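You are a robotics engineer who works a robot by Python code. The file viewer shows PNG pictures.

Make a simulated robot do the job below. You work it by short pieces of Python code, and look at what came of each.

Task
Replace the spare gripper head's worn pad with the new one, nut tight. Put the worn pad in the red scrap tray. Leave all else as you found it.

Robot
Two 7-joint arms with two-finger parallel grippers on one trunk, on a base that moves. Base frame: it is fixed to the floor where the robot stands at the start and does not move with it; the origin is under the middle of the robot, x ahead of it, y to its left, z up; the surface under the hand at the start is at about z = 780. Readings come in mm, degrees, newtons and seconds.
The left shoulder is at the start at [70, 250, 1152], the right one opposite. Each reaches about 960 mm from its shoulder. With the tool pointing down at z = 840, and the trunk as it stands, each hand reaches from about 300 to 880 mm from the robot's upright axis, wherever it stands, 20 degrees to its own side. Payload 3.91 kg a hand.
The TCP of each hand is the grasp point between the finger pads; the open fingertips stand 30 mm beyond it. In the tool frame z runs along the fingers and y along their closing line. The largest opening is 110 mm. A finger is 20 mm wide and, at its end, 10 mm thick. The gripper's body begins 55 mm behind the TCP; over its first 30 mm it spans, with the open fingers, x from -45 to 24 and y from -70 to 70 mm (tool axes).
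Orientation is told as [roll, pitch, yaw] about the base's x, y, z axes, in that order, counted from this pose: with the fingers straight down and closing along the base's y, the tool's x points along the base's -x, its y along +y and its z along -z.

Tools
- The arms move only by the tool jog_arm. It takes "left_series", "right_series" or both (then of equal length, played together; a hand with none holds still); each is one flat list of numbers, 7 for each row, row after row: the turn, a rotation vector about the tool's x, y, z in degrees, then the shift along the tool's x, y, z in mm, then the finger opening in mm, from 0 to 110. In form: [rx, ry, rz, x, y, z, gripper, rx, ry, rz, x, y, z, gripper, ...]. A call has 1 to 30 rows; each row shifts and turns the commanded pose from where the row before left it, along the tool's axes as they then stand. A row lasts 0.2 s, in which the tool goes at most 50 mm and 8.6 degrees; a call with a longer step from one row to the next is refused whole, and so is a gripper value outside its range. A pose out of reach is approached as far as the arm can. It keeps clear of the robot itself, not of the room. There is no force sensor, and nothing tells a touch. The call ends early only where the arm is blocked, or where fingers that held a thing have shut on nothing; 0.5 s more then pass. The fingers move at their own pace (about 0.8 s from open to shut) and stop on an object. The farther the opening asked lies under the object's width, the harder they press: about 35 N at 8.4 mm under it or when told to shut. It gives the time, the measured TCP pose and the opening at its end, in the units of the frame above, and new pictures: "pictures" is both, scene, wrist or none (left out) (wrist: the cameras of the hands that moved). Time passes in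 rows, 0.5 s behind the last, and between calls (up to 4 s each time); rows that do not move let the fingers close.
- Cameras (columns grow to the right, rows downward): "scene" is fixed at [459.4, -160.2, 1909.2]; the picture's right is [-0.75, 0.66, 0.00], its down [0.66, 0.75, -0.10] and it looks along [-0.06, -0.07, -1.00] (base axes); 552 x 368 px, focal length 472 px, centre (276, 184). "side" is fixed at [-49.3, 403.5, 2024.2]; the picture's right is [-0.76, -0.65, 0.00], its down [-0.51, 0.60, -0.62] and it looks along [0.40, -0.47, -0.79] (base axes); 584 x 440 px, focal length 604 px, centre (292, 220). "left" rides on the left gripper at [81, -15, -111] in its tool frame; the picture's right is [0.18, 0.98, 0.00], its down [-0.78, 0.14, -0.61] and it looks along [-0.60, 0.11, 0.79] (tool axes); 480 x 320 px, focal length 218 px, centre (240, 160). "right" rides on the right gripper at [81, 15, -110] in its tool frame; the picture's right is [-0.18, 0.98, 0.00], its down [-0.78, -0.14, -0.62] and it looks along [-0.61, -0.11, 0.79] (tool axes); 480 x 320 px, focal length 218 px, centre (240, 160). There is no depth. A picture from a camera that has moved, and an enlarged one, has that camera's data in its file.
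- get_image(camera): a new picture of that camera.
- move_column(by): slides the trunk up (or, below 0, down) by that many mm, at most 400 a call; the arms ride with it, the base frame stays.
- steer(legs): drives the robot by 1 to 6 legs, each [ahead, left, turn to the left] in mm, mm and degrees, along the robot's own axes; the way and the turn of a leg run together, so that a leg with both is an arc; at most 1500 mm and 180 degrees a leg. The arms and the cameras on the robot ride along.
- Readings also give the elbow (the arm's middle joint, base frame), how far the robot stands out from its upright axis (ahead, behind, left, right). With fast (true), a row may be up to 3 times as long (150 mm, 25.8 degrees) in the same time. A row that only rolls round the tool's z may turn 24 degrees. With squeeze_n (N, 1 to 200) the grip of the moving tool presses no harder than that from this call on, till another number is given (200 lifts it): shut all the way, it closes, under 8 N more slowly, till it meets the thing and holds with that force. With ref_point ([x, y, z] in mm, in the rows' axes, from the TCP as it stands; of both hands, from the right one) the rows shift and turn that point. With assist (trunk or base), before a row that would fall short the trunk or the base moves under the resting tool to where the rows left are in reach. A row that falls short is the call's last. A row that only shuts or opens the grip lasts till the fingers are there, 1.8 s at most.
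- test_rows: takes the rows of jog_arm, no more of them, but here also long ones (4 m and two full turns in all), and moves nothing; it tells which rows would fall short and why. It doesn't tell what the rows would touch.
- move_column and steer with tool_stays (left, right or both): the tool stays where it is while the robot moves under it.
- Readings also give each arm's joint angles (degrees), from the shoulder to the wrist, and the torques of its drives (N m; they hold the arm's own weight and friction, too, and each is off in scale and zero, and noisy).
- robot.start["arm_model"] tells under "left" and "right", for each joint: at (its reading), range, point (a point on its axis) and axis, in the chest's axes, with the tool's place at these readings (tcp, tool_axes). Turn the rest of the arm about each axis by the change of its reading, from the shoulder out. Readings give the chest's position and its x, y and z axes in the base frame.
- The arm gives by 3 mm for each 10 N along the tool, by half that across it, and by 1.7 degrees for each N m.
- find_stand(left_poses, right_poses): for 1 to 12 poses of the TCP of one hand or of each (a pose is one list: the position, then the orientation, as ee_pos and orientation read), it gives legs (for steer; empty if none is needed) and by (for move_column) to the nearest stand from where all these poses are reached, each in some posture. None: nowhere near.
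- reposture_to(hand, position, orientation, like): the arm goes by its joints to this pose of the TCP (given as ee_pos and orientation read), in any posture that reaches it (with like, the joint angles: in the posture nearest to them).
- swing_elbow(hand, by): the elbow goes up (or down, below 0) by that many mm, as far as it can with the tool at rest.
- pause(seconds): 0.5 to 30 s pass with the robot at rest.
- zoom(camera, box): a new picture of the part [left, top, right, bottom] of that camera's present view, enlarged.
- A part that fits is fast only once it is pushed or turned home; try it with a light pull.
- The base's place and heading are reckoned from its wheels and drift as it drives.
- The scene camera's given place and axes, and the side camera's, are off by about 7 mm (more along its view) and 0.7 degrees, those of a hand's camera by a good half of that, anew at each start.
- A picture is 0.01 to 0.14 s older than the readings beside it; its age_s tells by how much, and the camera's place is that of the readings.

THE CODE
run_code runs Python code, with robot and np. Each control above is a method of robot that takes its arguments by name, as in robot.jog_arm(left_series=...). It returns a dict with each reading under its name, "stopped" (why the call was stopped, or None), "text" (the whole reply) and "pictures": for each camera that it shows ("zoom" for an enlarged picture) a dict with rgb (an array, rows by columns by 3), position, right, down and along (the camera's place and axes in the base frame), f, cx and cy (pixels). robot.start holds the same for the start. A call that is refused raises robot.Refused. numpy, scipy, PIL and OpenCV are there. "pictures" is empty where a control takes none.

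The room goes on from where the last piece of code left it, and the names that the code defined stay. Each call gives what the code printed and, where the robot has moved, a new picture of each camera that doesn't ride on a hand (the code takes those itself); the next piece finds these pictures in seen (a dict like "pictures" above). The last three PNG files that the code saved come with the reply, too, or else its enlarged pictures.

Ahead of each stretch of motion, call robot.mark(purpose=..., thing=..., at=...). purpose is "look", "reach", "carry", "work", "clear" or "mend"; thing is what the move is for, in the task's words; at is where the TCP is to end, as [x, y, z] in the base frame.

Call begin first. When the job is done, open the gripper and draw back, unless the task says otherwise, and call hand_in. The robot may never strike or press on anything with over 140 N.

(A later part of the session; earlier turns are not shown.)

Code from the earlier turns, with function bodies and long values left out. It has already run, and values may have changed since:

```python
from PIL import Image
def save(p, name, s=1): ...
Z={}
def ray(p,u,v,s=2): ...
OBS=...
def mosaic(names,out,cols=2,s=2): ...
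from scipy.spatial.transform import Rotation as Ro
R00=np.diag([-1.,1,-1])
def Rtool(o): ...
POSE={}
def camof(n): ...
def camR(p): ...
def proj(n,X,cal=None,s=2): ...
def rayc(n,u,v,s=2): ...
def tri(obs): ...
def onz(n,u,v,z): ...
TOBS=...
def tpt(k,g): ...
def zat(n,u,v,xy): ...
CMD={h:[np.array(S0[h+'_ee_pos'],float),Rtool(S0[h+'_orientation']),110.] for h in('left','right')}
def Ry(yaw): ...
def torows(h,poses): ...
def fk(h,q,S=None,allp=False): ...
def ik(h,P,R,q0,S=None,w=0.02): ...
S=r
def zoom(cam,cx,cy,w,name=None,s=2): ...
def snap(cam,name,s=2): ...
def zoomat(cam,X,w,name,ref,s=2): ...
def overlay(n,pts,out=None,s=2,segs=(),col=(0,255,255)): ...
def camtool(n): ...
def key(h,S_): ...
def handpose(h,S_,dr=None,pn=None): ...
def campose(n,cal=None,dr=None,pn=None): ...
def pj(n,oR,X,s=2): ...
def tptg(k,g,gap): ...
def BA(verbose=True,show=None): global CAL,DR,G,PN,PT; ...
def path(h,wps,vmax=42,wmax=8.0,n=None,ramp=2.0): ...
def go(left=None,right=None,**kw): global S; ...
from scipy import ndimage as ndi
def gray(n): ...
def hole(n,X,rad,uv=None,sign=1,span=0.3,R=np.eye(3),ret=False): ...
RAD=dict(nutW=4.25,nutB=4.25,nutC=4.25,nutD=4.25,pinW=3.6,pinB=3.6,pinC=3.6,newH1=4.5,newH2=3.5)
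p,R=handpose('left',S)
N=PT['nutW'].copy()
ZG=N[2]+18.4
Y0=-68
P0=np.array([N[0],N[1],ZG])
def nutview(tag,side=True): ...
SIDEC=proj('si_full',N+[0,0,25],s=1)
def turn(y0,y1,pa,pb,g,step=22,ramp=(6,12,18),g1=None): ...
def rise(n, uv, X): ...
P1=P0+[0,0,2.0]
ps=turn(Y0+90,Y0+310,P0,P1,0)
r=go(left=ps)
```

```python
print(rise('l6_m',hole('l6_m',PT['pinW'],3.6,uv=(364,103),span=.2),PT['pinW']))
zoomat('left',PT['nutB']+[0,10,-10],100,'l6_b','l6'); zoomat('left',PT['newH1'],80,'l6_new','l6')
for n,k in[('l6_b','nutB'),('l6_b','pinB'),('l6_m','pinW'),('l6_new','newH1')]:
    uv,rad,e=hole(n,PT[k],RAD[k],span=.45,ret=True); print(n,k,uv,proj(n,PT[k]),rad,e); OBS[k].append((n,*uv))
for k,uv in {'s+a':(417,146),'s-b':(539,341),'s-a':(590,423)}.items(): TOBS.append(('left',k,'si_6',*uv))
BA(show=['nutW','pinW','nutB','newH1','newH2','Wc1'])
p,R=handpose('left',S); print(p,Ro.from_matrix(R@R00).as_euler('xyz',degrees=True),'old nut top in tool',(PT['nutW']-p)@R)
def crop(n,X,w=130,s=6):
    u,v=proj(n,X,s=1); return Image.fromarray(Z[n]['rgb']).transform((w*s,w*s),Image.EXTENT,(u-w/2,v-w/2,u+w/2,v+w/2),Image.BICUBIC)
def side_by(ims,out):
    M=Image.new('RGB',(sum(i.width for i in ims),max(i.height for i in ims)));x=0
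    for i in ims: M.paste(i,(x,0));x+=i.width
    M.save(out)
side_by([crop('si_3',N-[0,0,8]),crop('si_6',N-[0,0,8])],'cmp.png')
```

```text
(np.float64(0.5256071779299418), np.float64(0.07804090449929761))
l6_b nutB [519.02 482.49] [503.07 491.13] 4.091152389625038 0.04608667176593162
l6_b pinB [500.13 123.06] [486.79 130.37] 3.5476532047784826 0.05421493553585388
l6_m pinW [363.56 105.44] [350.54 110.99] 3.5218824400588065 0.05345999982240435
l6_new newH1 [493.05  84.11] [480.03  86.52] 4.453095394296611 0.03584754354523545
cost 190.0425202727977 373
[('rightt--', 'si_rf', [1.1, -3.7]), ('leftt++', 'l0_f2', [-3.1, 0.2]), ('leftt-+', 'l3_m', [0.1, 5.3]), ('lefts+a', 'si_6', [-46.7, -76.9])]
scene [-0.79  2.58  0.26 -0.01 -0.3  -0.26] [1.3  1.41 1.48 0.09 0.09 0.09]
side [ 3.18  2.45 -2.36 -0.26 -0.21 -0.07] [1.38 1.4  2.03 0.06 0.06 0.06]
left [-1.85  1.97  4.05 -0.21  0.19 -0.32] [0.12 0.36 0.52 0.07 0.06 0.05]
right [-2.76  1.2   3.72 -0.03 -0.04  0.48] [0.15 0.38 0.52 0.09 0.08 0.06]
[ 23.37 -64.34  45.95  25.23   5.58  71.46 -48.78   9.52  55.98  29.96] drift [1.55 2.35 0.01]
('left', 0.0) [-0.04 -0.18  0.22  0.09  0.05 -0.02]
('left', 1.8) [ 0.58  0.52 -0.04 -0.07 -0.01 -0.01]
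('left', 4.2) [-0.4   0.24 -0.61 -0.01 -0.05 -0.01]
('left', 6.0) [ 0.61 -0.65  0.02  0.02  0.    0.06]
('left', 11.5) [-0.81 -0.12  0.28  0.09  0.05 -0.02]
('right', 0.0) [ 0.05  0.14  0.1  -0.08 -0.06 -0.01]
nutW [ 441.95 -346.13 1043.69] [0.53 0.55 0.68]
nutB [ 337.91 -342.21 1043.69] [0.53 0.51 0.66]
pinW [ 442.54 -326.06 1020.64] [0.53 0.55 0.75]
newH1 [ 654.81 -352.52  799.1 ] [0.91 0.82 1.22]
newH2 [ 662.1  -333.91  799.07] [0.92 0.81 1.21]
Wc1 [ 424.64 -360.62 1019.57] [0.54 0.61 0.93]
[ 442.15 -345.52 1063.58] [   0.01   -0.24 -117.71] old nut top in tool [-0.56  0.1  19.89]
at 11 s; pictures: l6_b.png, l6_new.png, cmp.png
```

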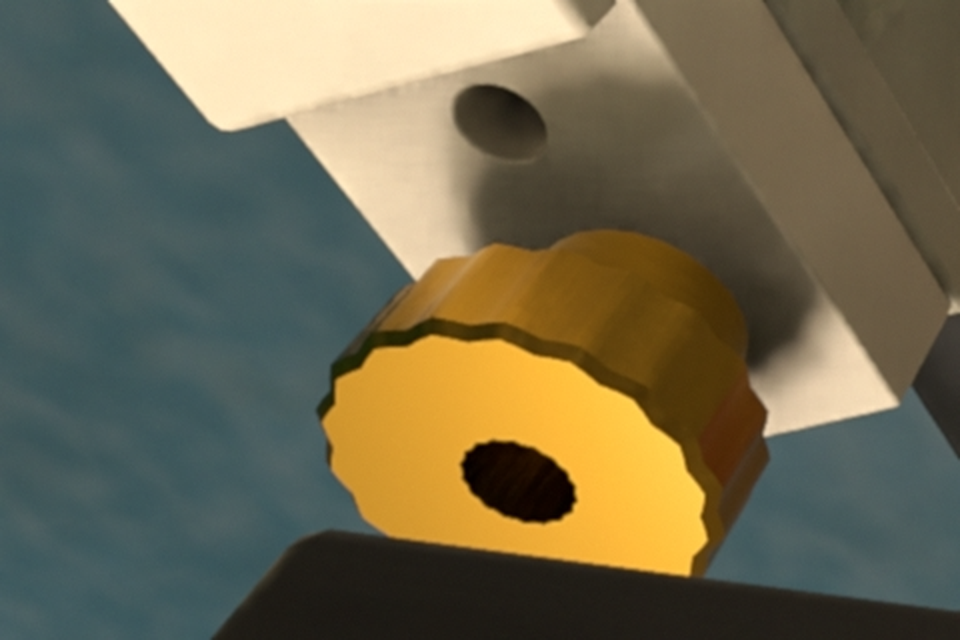

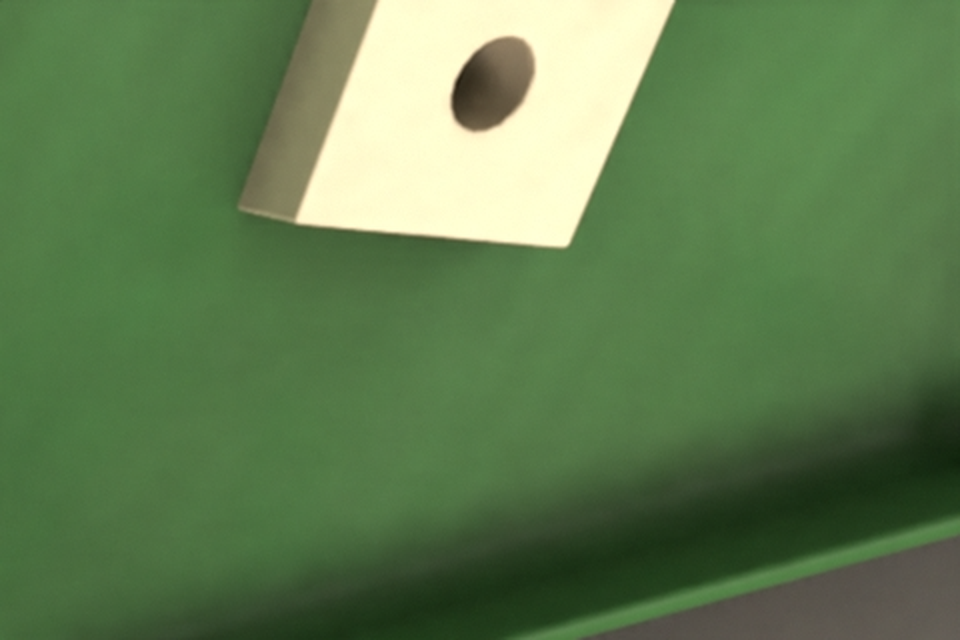

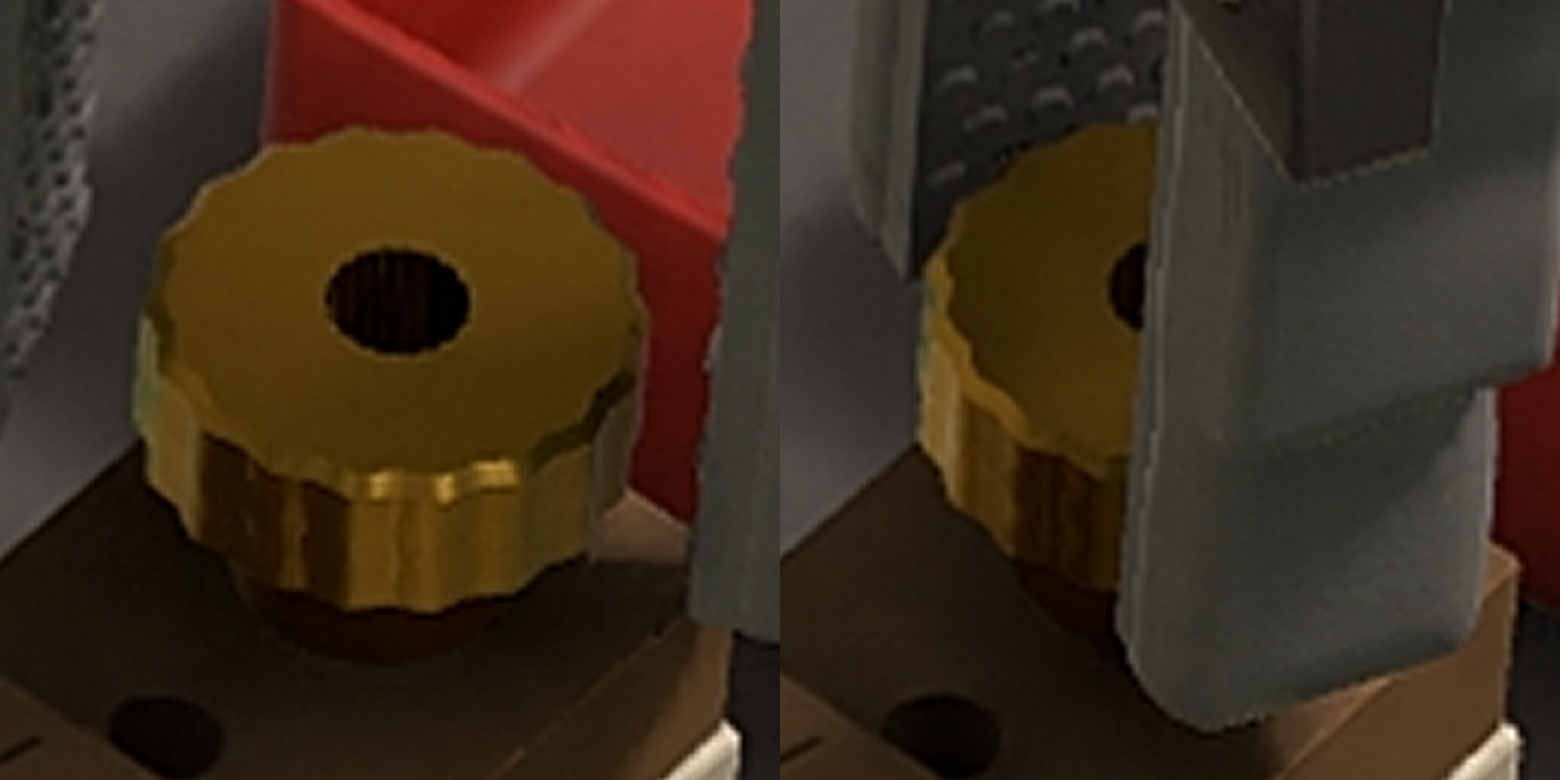

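```python
TOBS[-3]=('left','s+b','si_6',417,146)
BA(verbose=False); N=PT['nutW'].copy()
PITCH=1.25; turned=310; yaw=Y0+310
YA,YB=-56,252
def rewind(y_from,y_to,p_to,gap=40):
    p,R,_=CMD['left']
    ps=[(p,R,gap)]+turn(y_from,y_to,p,p_to,gap,step=23.5,ramp=(10,19))
    ps[-1]=(ps[-1][0],ps[-1][1],35)
    return ps+[(ps[-1][0],ps[-1][1],0)]
def pinrise(n):
    uv,rad,e=hole(n,PT['pinW'],3.55,span=.5,ret=True); return rise(n,uv,PT['pinW'])[0]-RISE0,rad,e
RISE0=0; RISE0=pinrise('l4_m')[0]; print(pinrise('l6_m'))
def unscrew(tag,pull=2.5):
    global turned,yaw
    pa=P0+[0,0,PITCH*turned/360]
    robot.mark(purpose='work',thing='nut of the worn pad',at=list(pa))
    go(left=rewind(yaw,YA,pa)); nutview(tag+'a',side=False); a=pinrise('l%sa_m'%tag)
    turned+=YB-YA; yaw=YB
    pb=P0+[0,0,PITCH*turned/360+pull]
    go(left=turn(YA,YB,pa,pb,0,step=23.5,ramp=(8,16))); nutview(tag); b=pinrise('l%s_m'%tag)
    print('turned',turned,'thread rise',PITCH*turned/360,'hand rise before/after',a,b)
ps=turn(YA,YB,P0,P0+[0,0,3.6],0,step=23.5,ramp=(8,16))
print(robot.test_rows(left_series=torows('left',rewind(yaw,YA,P0+[0,0,1.08])))['text'])
unscrew('7')
```

```text
(np.float64(1.0354139837697858), np.float64(3.5365580453121064), np.float64(0.057201514864258396))
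every row is in reach
left t 15.8 world [ 442.65 -345.81 1063.3 ] err [ 0.84  0.18 -0.1 ] ori [-0.3, 0.0, -56.1] gap 29.2 
   q [101.0, 1.1, -85.4, 97.0, -78.4, 93.1, -139.5] tq [21.71, 1.97, 8.36, -3.41, -0.7, 0.42, 0.29] chest [1.6, -217.4, 1151.7]
nut px [428.95 460.25] rad 4.216 in tool (z fixed) [ 0.02 -0.14 18.4 ] phase -5.0 amp [0.   0.   0.07 0.   0.01]
left t 19.5 world [ 441.95 -345.71 1064.7 ] err [ 0.14  0.28 -2.27] ori [0.1, -0.1, -107.9] gap 28.8 
   q [134.7, -6.0, -118.2, 97.3, -42.7, 60.6, 150.5] tq [19.73, 10.02, 5.5, -8.83, -0.32, 0.81, 0.21] chest [1.4, -218.6, 1152.1]
nut px [429.32 459.9 ] rad 4.139 in tool (z fixed) [ 0.06 -0.12 18.4 ] phase -5.8 amp [0.01 0.   0.07 0.01 0.01]
turned 618 thread rise 2.1458333333333335 hand rise before/after (np.float64(2.0048378338738075), np.float64(3.5062978163963265), np.float64(0.05714275695816018)) (np.float64(3.04516422960819), np.float64(3.4876961197287115), np.float64(0.055410234378186374))
at 19 s; pictures: scene, side, l7a_m.png, l7_m.png, si_7.png
```

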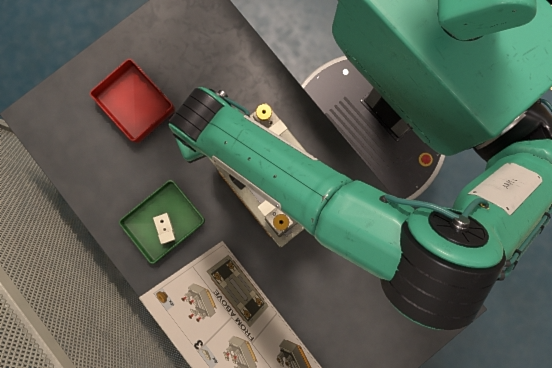

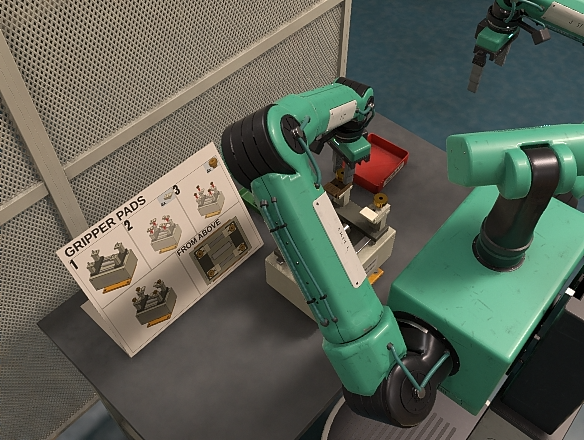

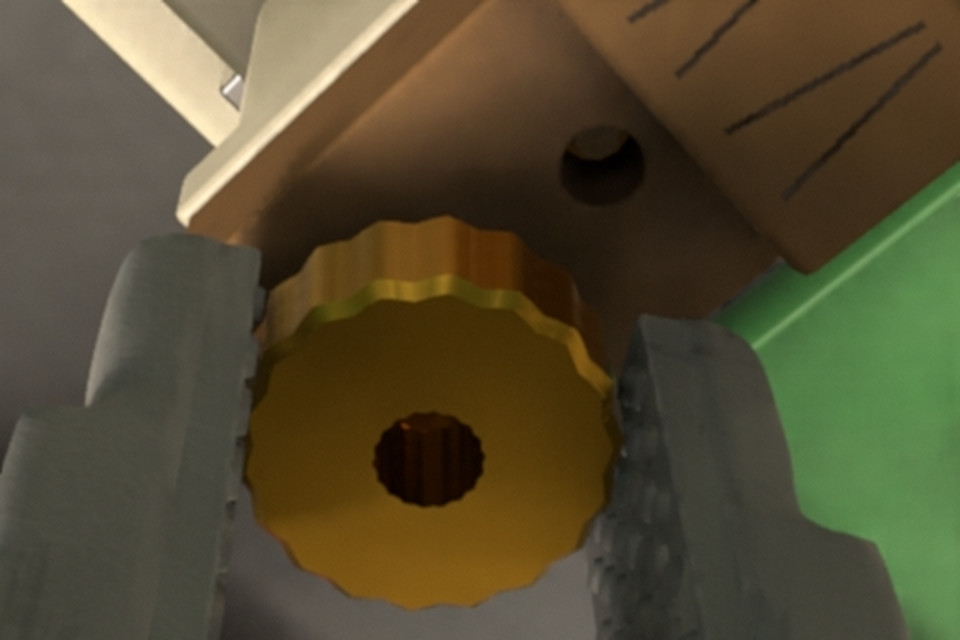

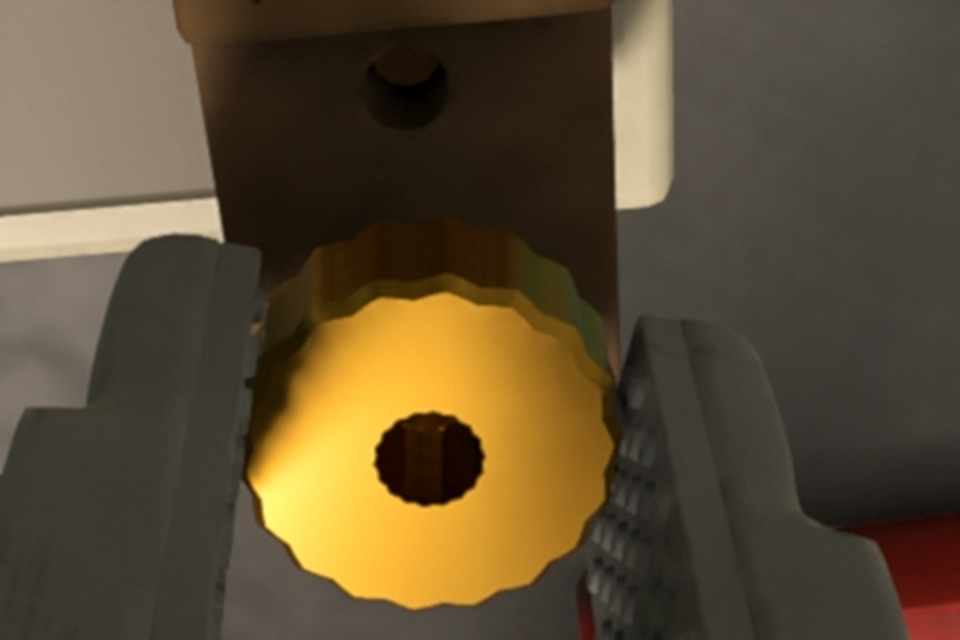

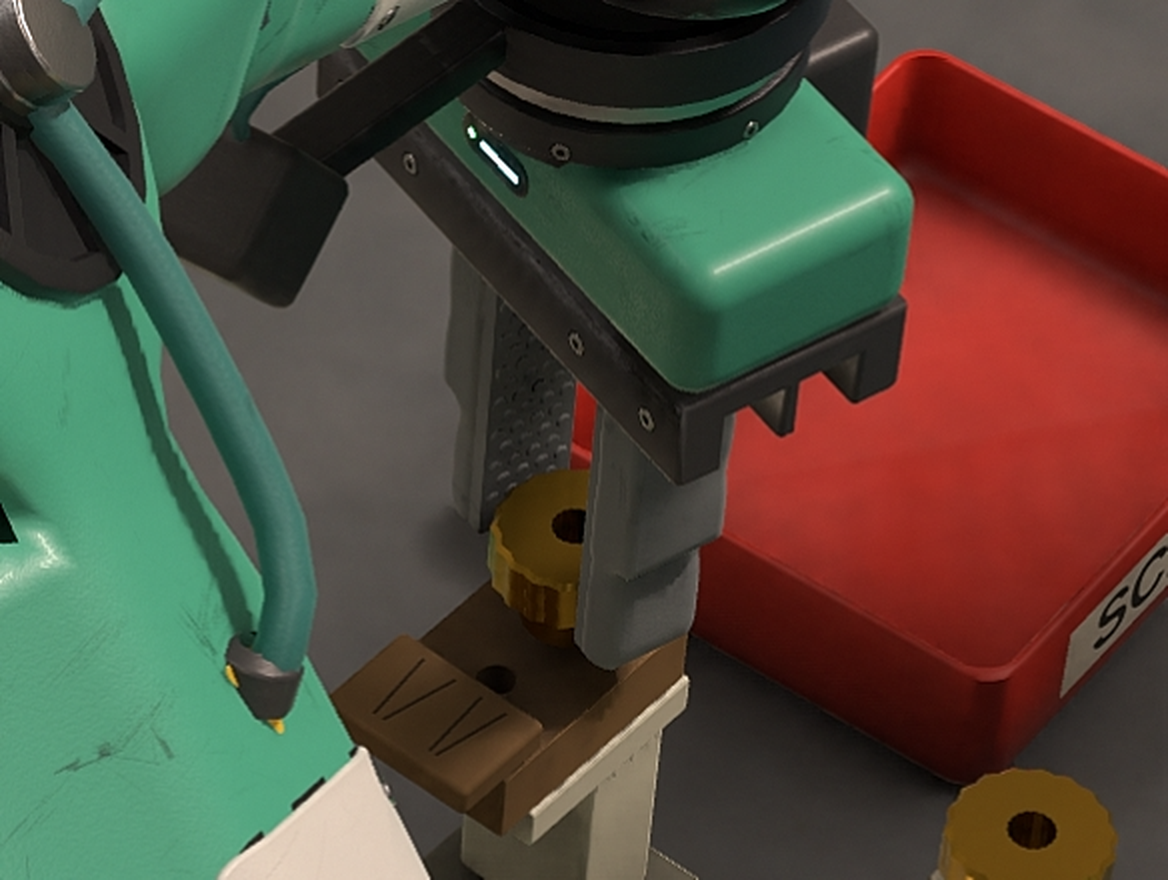

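```python
unscrew('8')
```

```text
left t 23.8 world [ 441.45 -345.21 1064.4 ] err [-0.36  0.78 -0.07] ori [-0.3, 0.1, -56.2] gap 28.6 
   q [101.0, 1.1, -85.1, 97.0, -78.4, 93.5, -139.6] tq [20.8, 1.0, 8.93, -3.92, -0.4, 0.09, 0.25] chest [0.7, -216.4, 1150.1]
nut px [427.38 468.9 ] rad 4.218 in tool (z fixed) [-0.77 -0.11 18.4 ] phase 6.0 amp [0.   0.01 0.07 0.01 0.  ]
left t 27.4 world [ 442.65 -345.61 1065.7 ] err [ 0.84  0.38 -2.34] ori [0.1, -0.2, -108.1] gap 28.6 
   q [133.6, -5.2, -117.1, 97.3, -44.3, 61.6, 151.2] tq [20.64, 9.68, 5.63, -9.07, -0.43, 0.51, 0.2] chest [2.4, -217.6, 1151.6]
nut px [427.97 468.23] rad 4.14 in tool (z fixed) [-0.7  -0.08 18.4 ] phase 5.6 amp [0.01 0.   0.07 0.01 0.01]
turned 926 thread rise 3.2152777777777777 hand rise before/after (np.float64(1.4719907396734015), np.float64(3.500769736045896), np.float64(0.055370020930054276)) (np.float64(2.4074831306184024), np.float64(3.5176590858167494), np.float64(0.058015089020884814))
at 27 s; pictures: scene, side, l8a_m.png, l8_m.png, si_8.png
```

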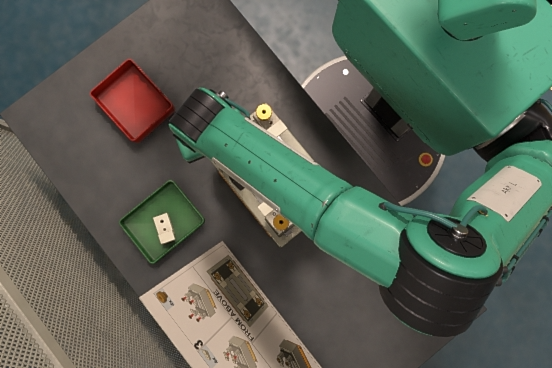

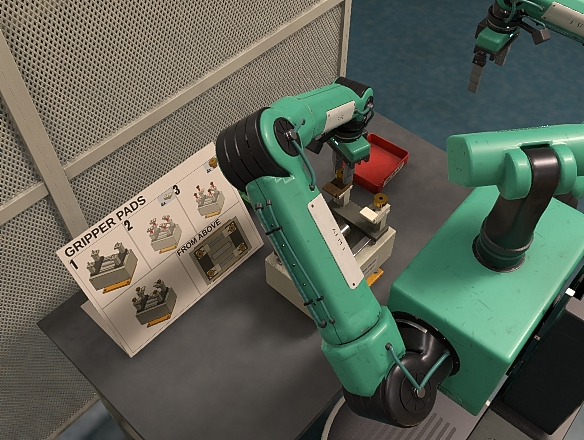

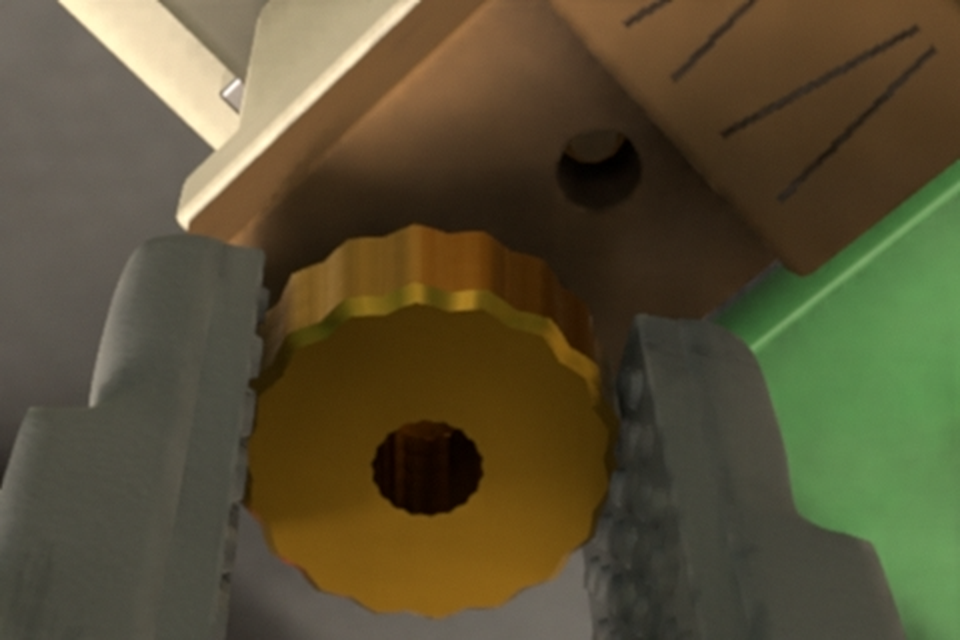

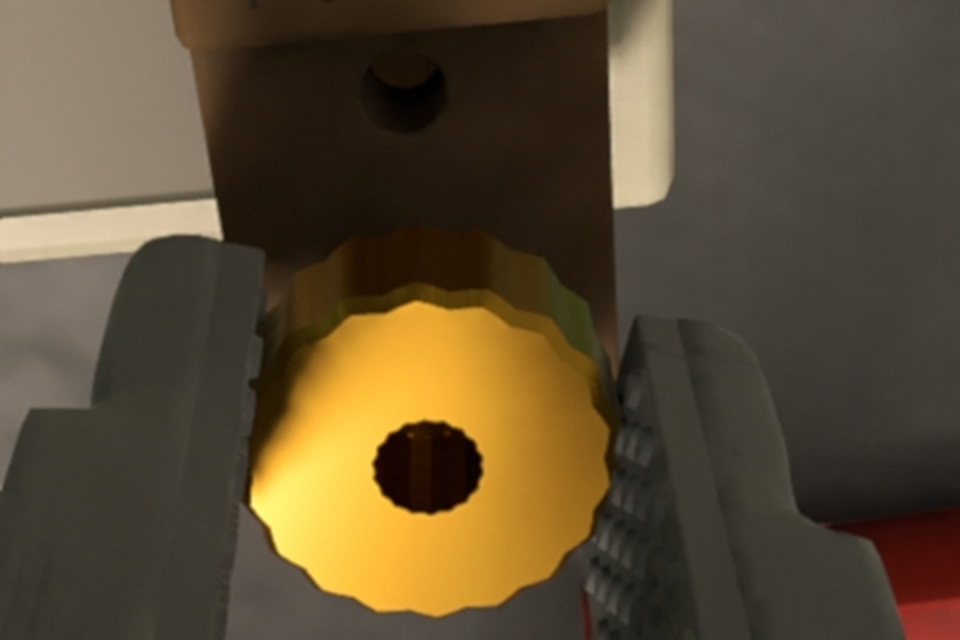

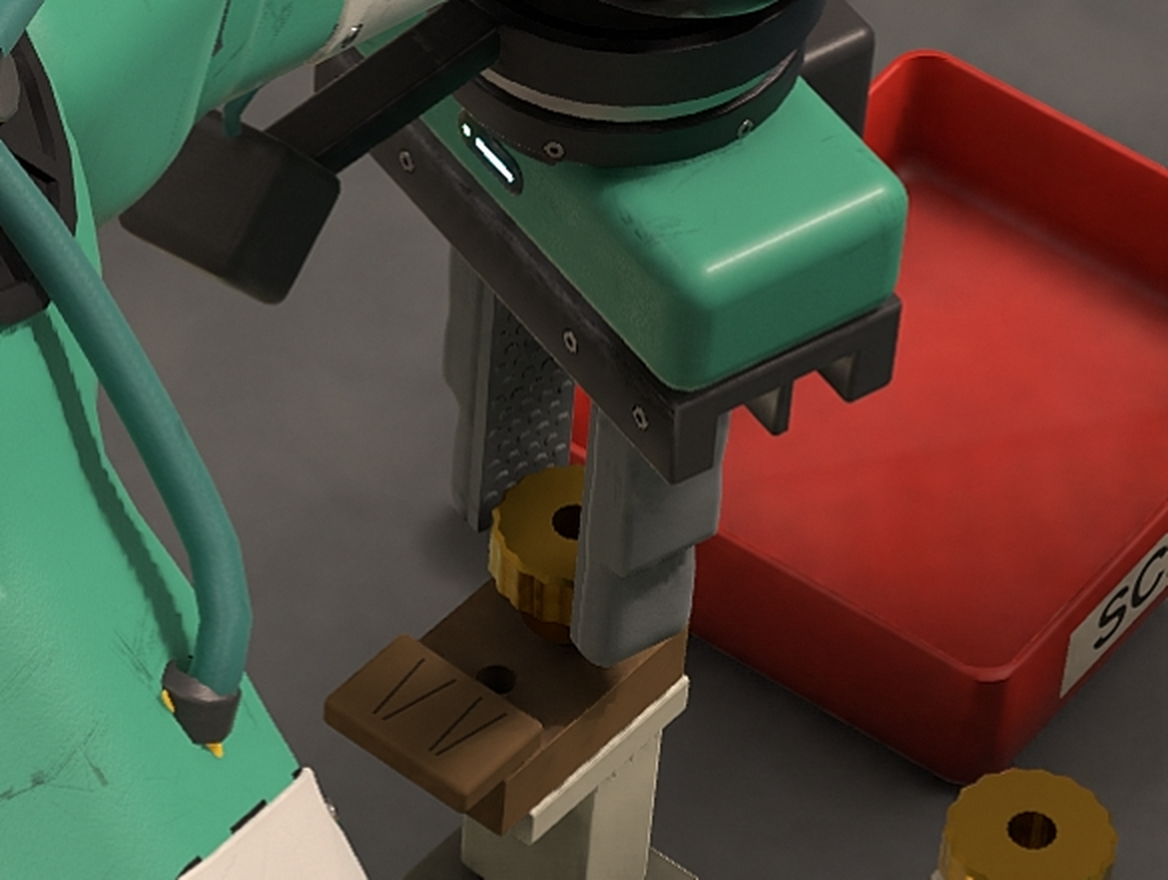

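```python
def nutrise(n,pin=None):
    p,R=handpose('left',POSE[n]); z=(p+R@[0,0,18.4])[2]; pin=PT['pinW'] if pin is None else pin
    uv=hole(n,p+R@[0,0,18.4],4.25,span=.5); nut=onz(n,*uv,z)
    uv=hole(n,pin,3.55,span=.5); o,d=rayc(n,*uv); o=o-nut
    t=((pin[:2]-N[:2]-o[:2])@d[:2])/(d[:2]@d[:2]); return round(pin[2]-(o+t*d)[2]-N[2],2)
print([nutrise(n) for n in('l4_m','l6_m','l7a_m','l7_m','l8a_m','l8_m')])
pinrise=nutrise
unscrew('9')
```

```text
[np.float64(-0.52), np.float64(0.69), np.float64(0.73), np.float64(1.53), np.float64(1.89), np.float64(2.87)]
left t 31.7 world [ 442.85 -346.51 1066.5 ] err [ 1.04 -0.52  0.96] ori [-0.4, -0.1, -56.3] gap 28.6 
   q [100.6, 1.2, -84.6, 96.9, -78.6, 93.7, -139.7] tq [21.11, 2.66, 8.59, -4.2, -0.89, 0.46, 0.27] chest [2.4, -217.9, 1151.3]
nut px [429.48 452.64] rad 4.187 in tool (z fixed) [ 0.71 -0.23 18.4 ] phase -2.4 amp [0.01 0.01 0.07 0.01 0.01]
left t 35.3 world [ 441.75 -346.71 1068.2 ] err [-0.06 -0.72 -0.91] ori [-0.3, -0.3, -108.4] gap 28.8 
   q [132.8, -4.8, -116.2, 96.8, -44.9, 62.7, 151.4] tq [21.04, 10.39, 4.75, -9.38, -0.91, 0.67, 0.22] chest [1.1, -218.8, 1150.0]
nut px [429.86 451.38] rad 4.105 in tool (z fixed) [ 0.82 -0.22 18.4 ] phase -0.9 amp [0.01 0.   0.07 0.01 0.01]
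turned 1234 thread rise 4.284722222222222 hand rise before/after 2.53 3.37
at 35 s; pictures: scene, side, l9a_m.png, l9_m.png, si_9.png
```

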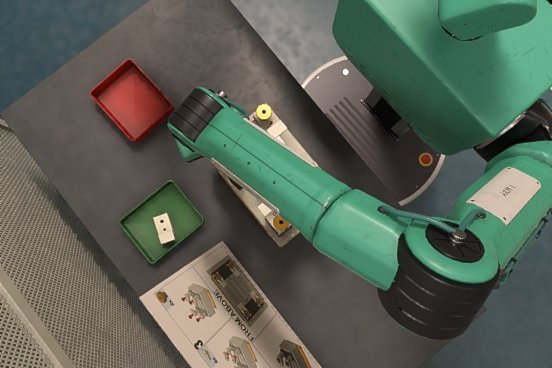

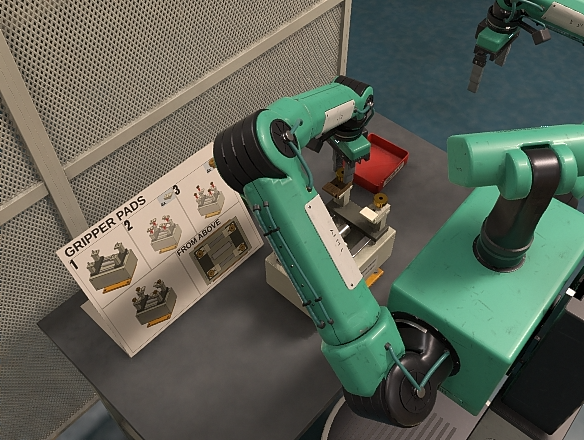

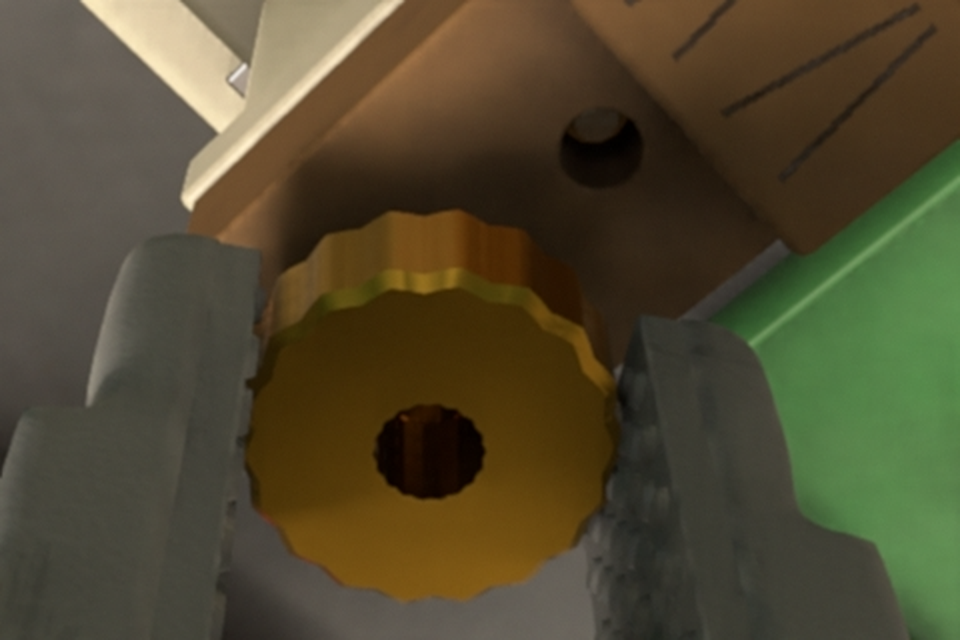

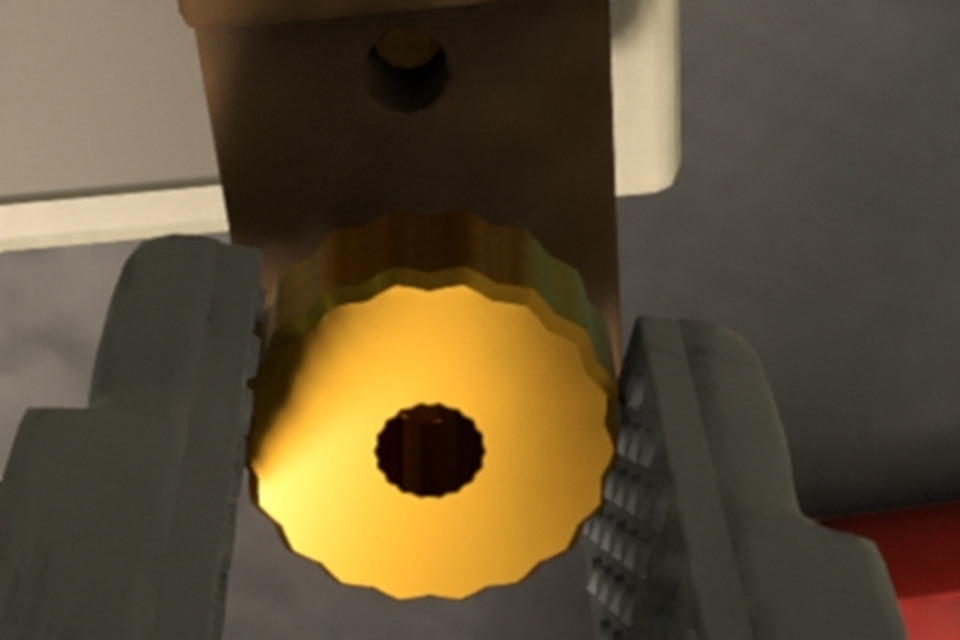

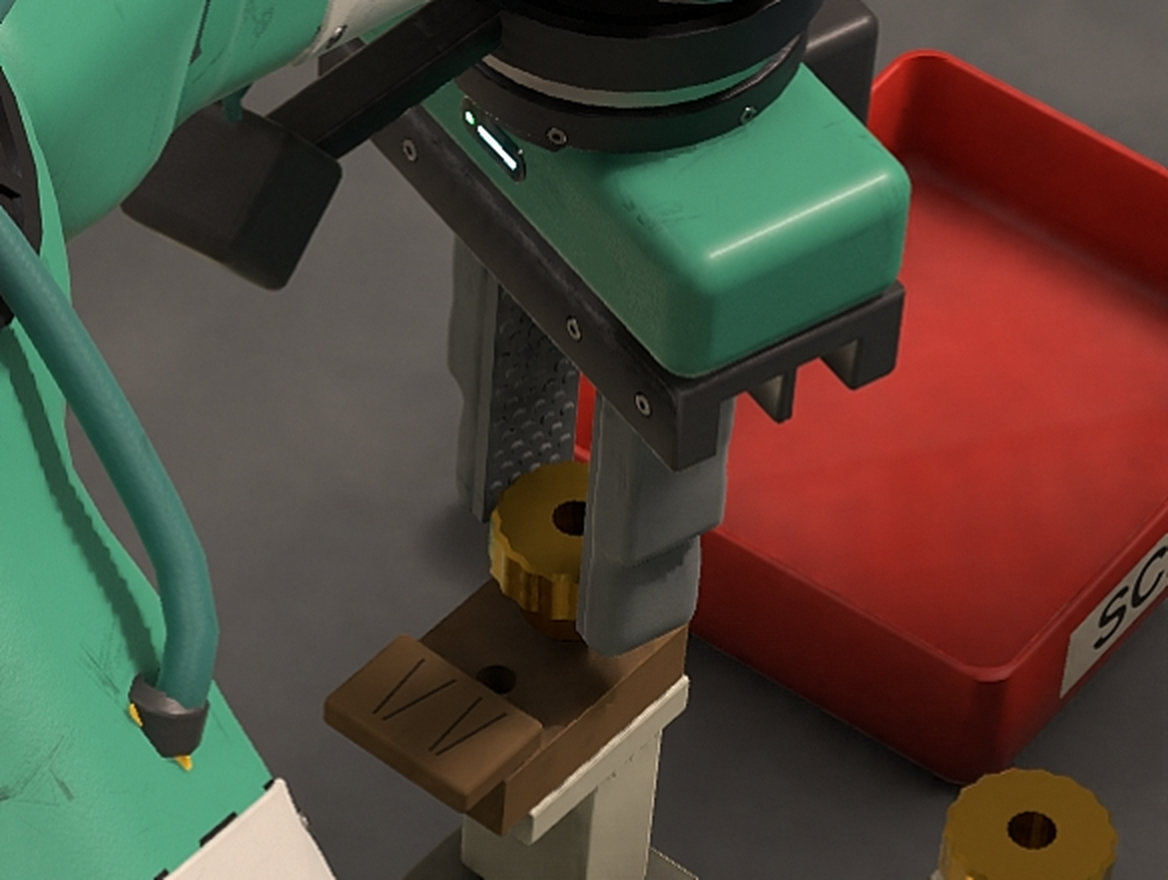

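```python
def sidez(n,ref='si_3',N_=None):
    # height of the nut from the left half of its bore in the side view
    N_=N if N_ is None else N_
    g=ndi.gaussian_filter(np.sqrt(gray(n)),0.6); oR=campose(n); best=[]
    th=np.radians(np.linspace(40-75,40+75,60)); D=np.c_[np.cos(th),np.sin(th),0*th]
    zs=np.arange(-1,16,.05)
    for dz in zs:
        f=lambda r:ndi.map_coordinates(g,(pj(n,oR,N_+[0,0,dz]+D*r,1)-.5).T[::-1],order=3).mean()
        best.append(f(4.55)-f(3.95))
    return round(zs[np.argmax(best)],2),round(max(best),2)
print([sidez(n) for n in('si_3','si_7','si_8','si_9')])
unscrew('10'); print(sidez('si_10'))
```

```text
[(np.float64(0.0), np.float64(3.79)), (np.float64(2.1), np.float64(3.43)), (np.float64(3.2), np.float64(3.88)), (np.float64(4.3), np.float64(3.41))]
left t 39.6 world [ 441.55 -346.31 1068.7 ] err [-0.26 -0.32  2.09] ori [-0.3, 0.2, -56.4] gap 29.1 
   q [100.4, 1.0, -84.3, 96.8, -78.7, 94.5, -139.7] tq [20.87, 2.35, 8.83, -3.95, -0.56, 0.38, 0.22] chest [2.0, -216.5, 1152.9]
nut px [428.6 453.1] rad 4.146 in tool (z fixed) [ 0.65 -0.29 18.4 ] phase -8.5 amp [0.01 0.   0.07 0.01 0.  ]
left t 43.2 world [ 442.85 -345.61 1074.2 ] err [1.04 0.38 4.02] ori [-0.1, 0.1, -108.0] gap 29.0 
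   q [132.4, -4.4, -115.1, 96.6, -45.8, 64.3, 152.4] tq [17.64, 7.04, 5.85, -7.11, -0.22, 0.09, 0.19] chest [1.4, -216.6, 1150.7]
nut px [429.28 453.32] rad 4.103 in tool (z fixed) [ 0.64 -0.23 18.4 ] phase -7.9 amp [0.01 0.   0.07 0.   0.  ]
turned 1542 thread rise 5.354166666666667 hand rise before/after 3.38 6.02
(np.float64(9.0), np.float64(1.62))
at 43 s; pictures: scene, side, l10a_m.png, l10_m.png, si_10.png
```

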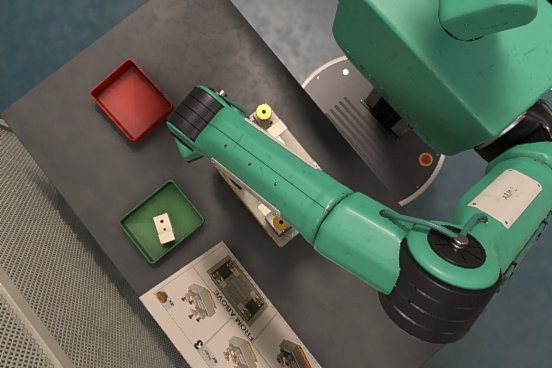

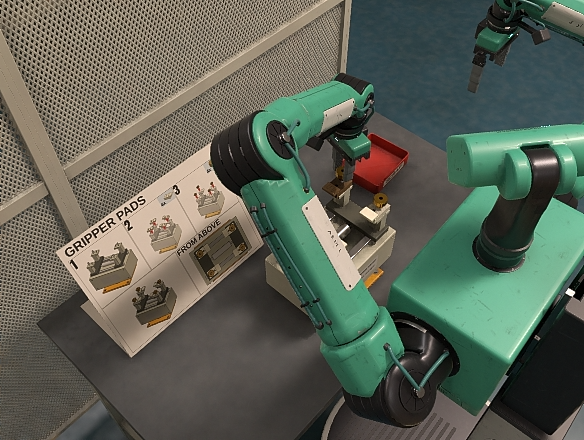

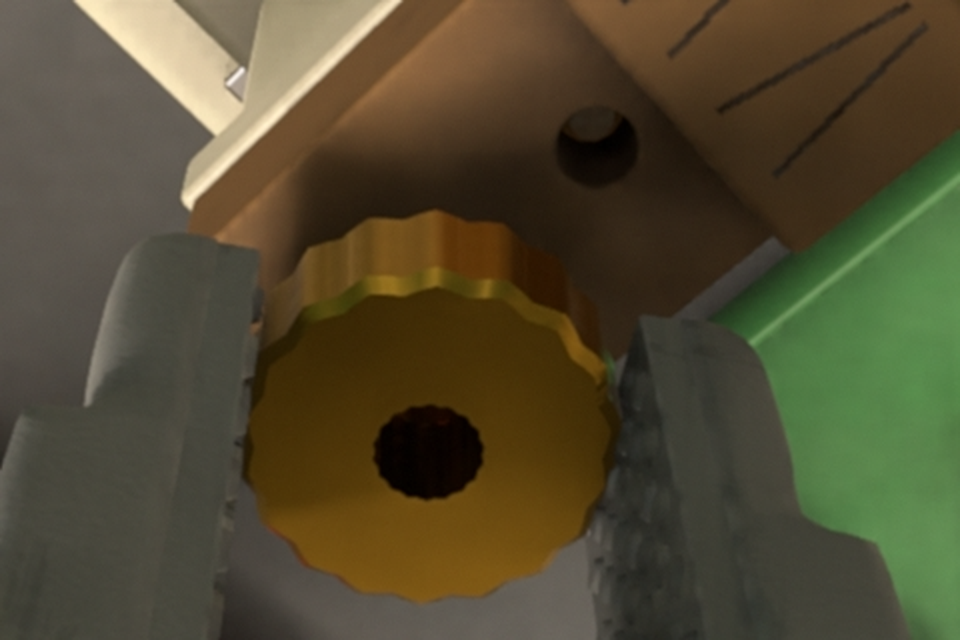

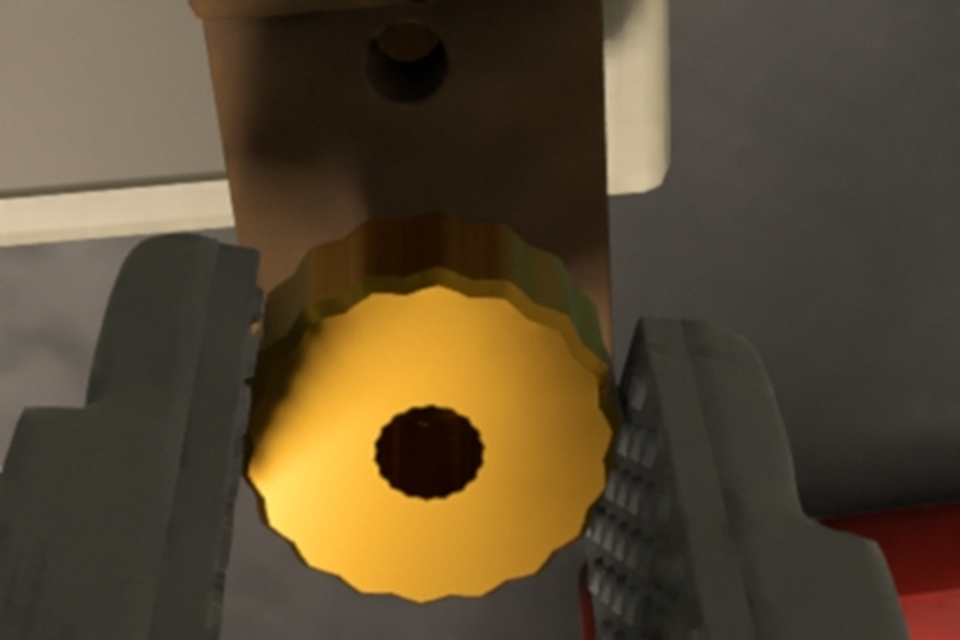

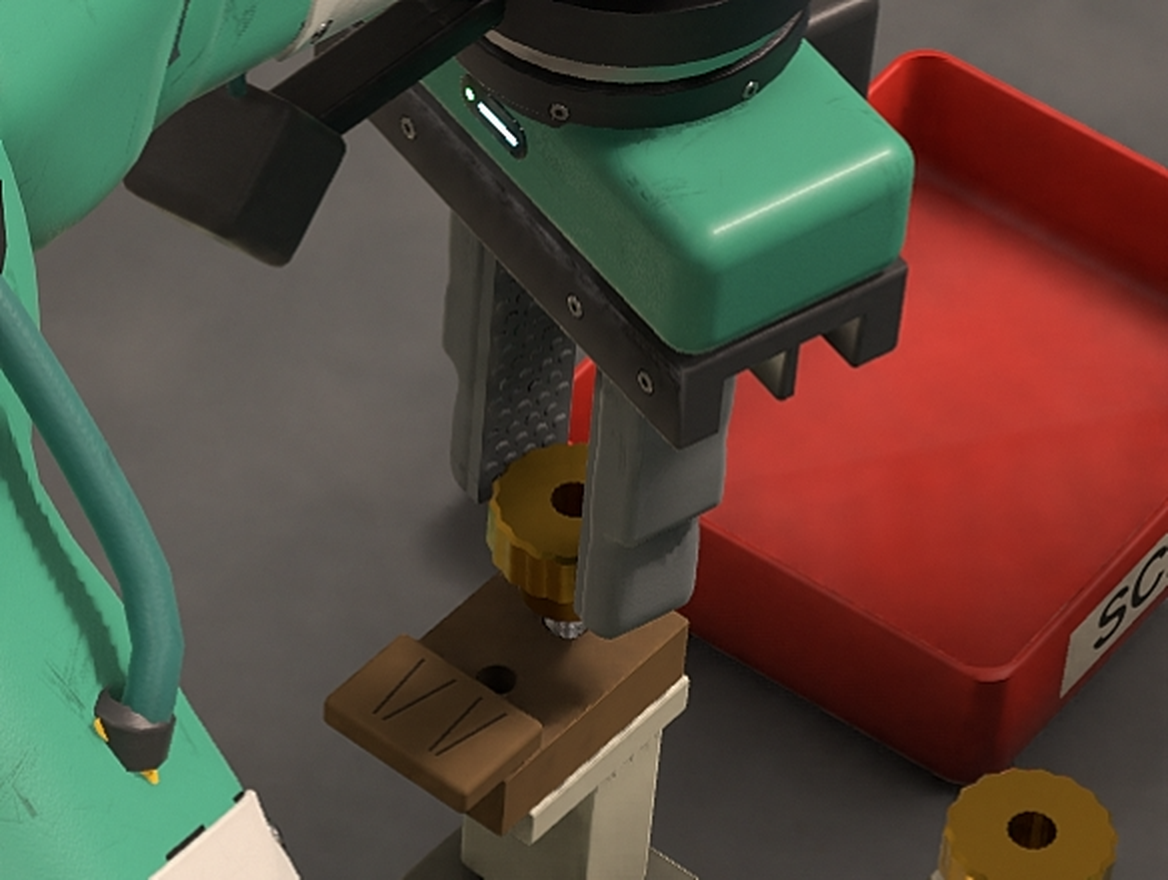

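```python
FREE=S
PARK=np.array([480,-100,1125.])
robot.mark(purpose='carry',thing='nut',at=list(PARK))
p=CMD['left'][0]
ps=[(p+[0,0,4],Ry(YB),0),(p+[0,0,14],Ry(YB),0)]
sv=CMD['left']; CMD['left']=[ps[-1][0],Ry(YB),0]
ps+=path('left',[(p+[0,2,36],Ry(YB),0),([455,-270,1122],Ry(YB),0),(PARK,Ry(YB),0)],ramp=2.0); CMD['left']=sv
print([q[0].round(0).tolist() for q in ps]); print(robot.test_rows(left_series=torows('left',ps))['text'])
r=go(left=ps)
nutview('11'); zoom('scene',228,154,92,'sc_11')
```

```text
[[442.0, -346.0, 1074.0], [442.0, -346.0, 1084.0], [442.0, -345.0, 1100.0], [444.0, -331.0, 1114.0], [452.0, -290.0, 1121.0], [458.0, -252.0, 1123.0], [463.0, -217.0, 1124.0], [469.0, -181.0, 1124.0], [474.0, -145.0, 1125.0], [478.0, -114.0, 1125.0], [480.0, -100.0, 1125.0]]
every row is in reach
left t 45.9 world [ 481.62  -99.09 1126.4 ] err [1.62 0.91 1.4 ] ori [-0.2, 0.1, -108.3] gap 29.0 
   q [139.3, 28.9, -123.1, 112.4, -51.4, 72.7, 136.4] tq [17.42, -3.64, 6.4, -7.06, -0.14, 0.12, 0.27] chest [2.1, -216.3, 1152.5]
nut px [429.39 453.08] rad 4.148 in tool (z fixed) [ 0.66 -0.23 18.4 ] phase -8.1 amp [0.01 0.   0.07 0.01 0.  ]
at 46 s; pictures: scene, side, l11_m.png, si_11.png, sc_11.png
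```

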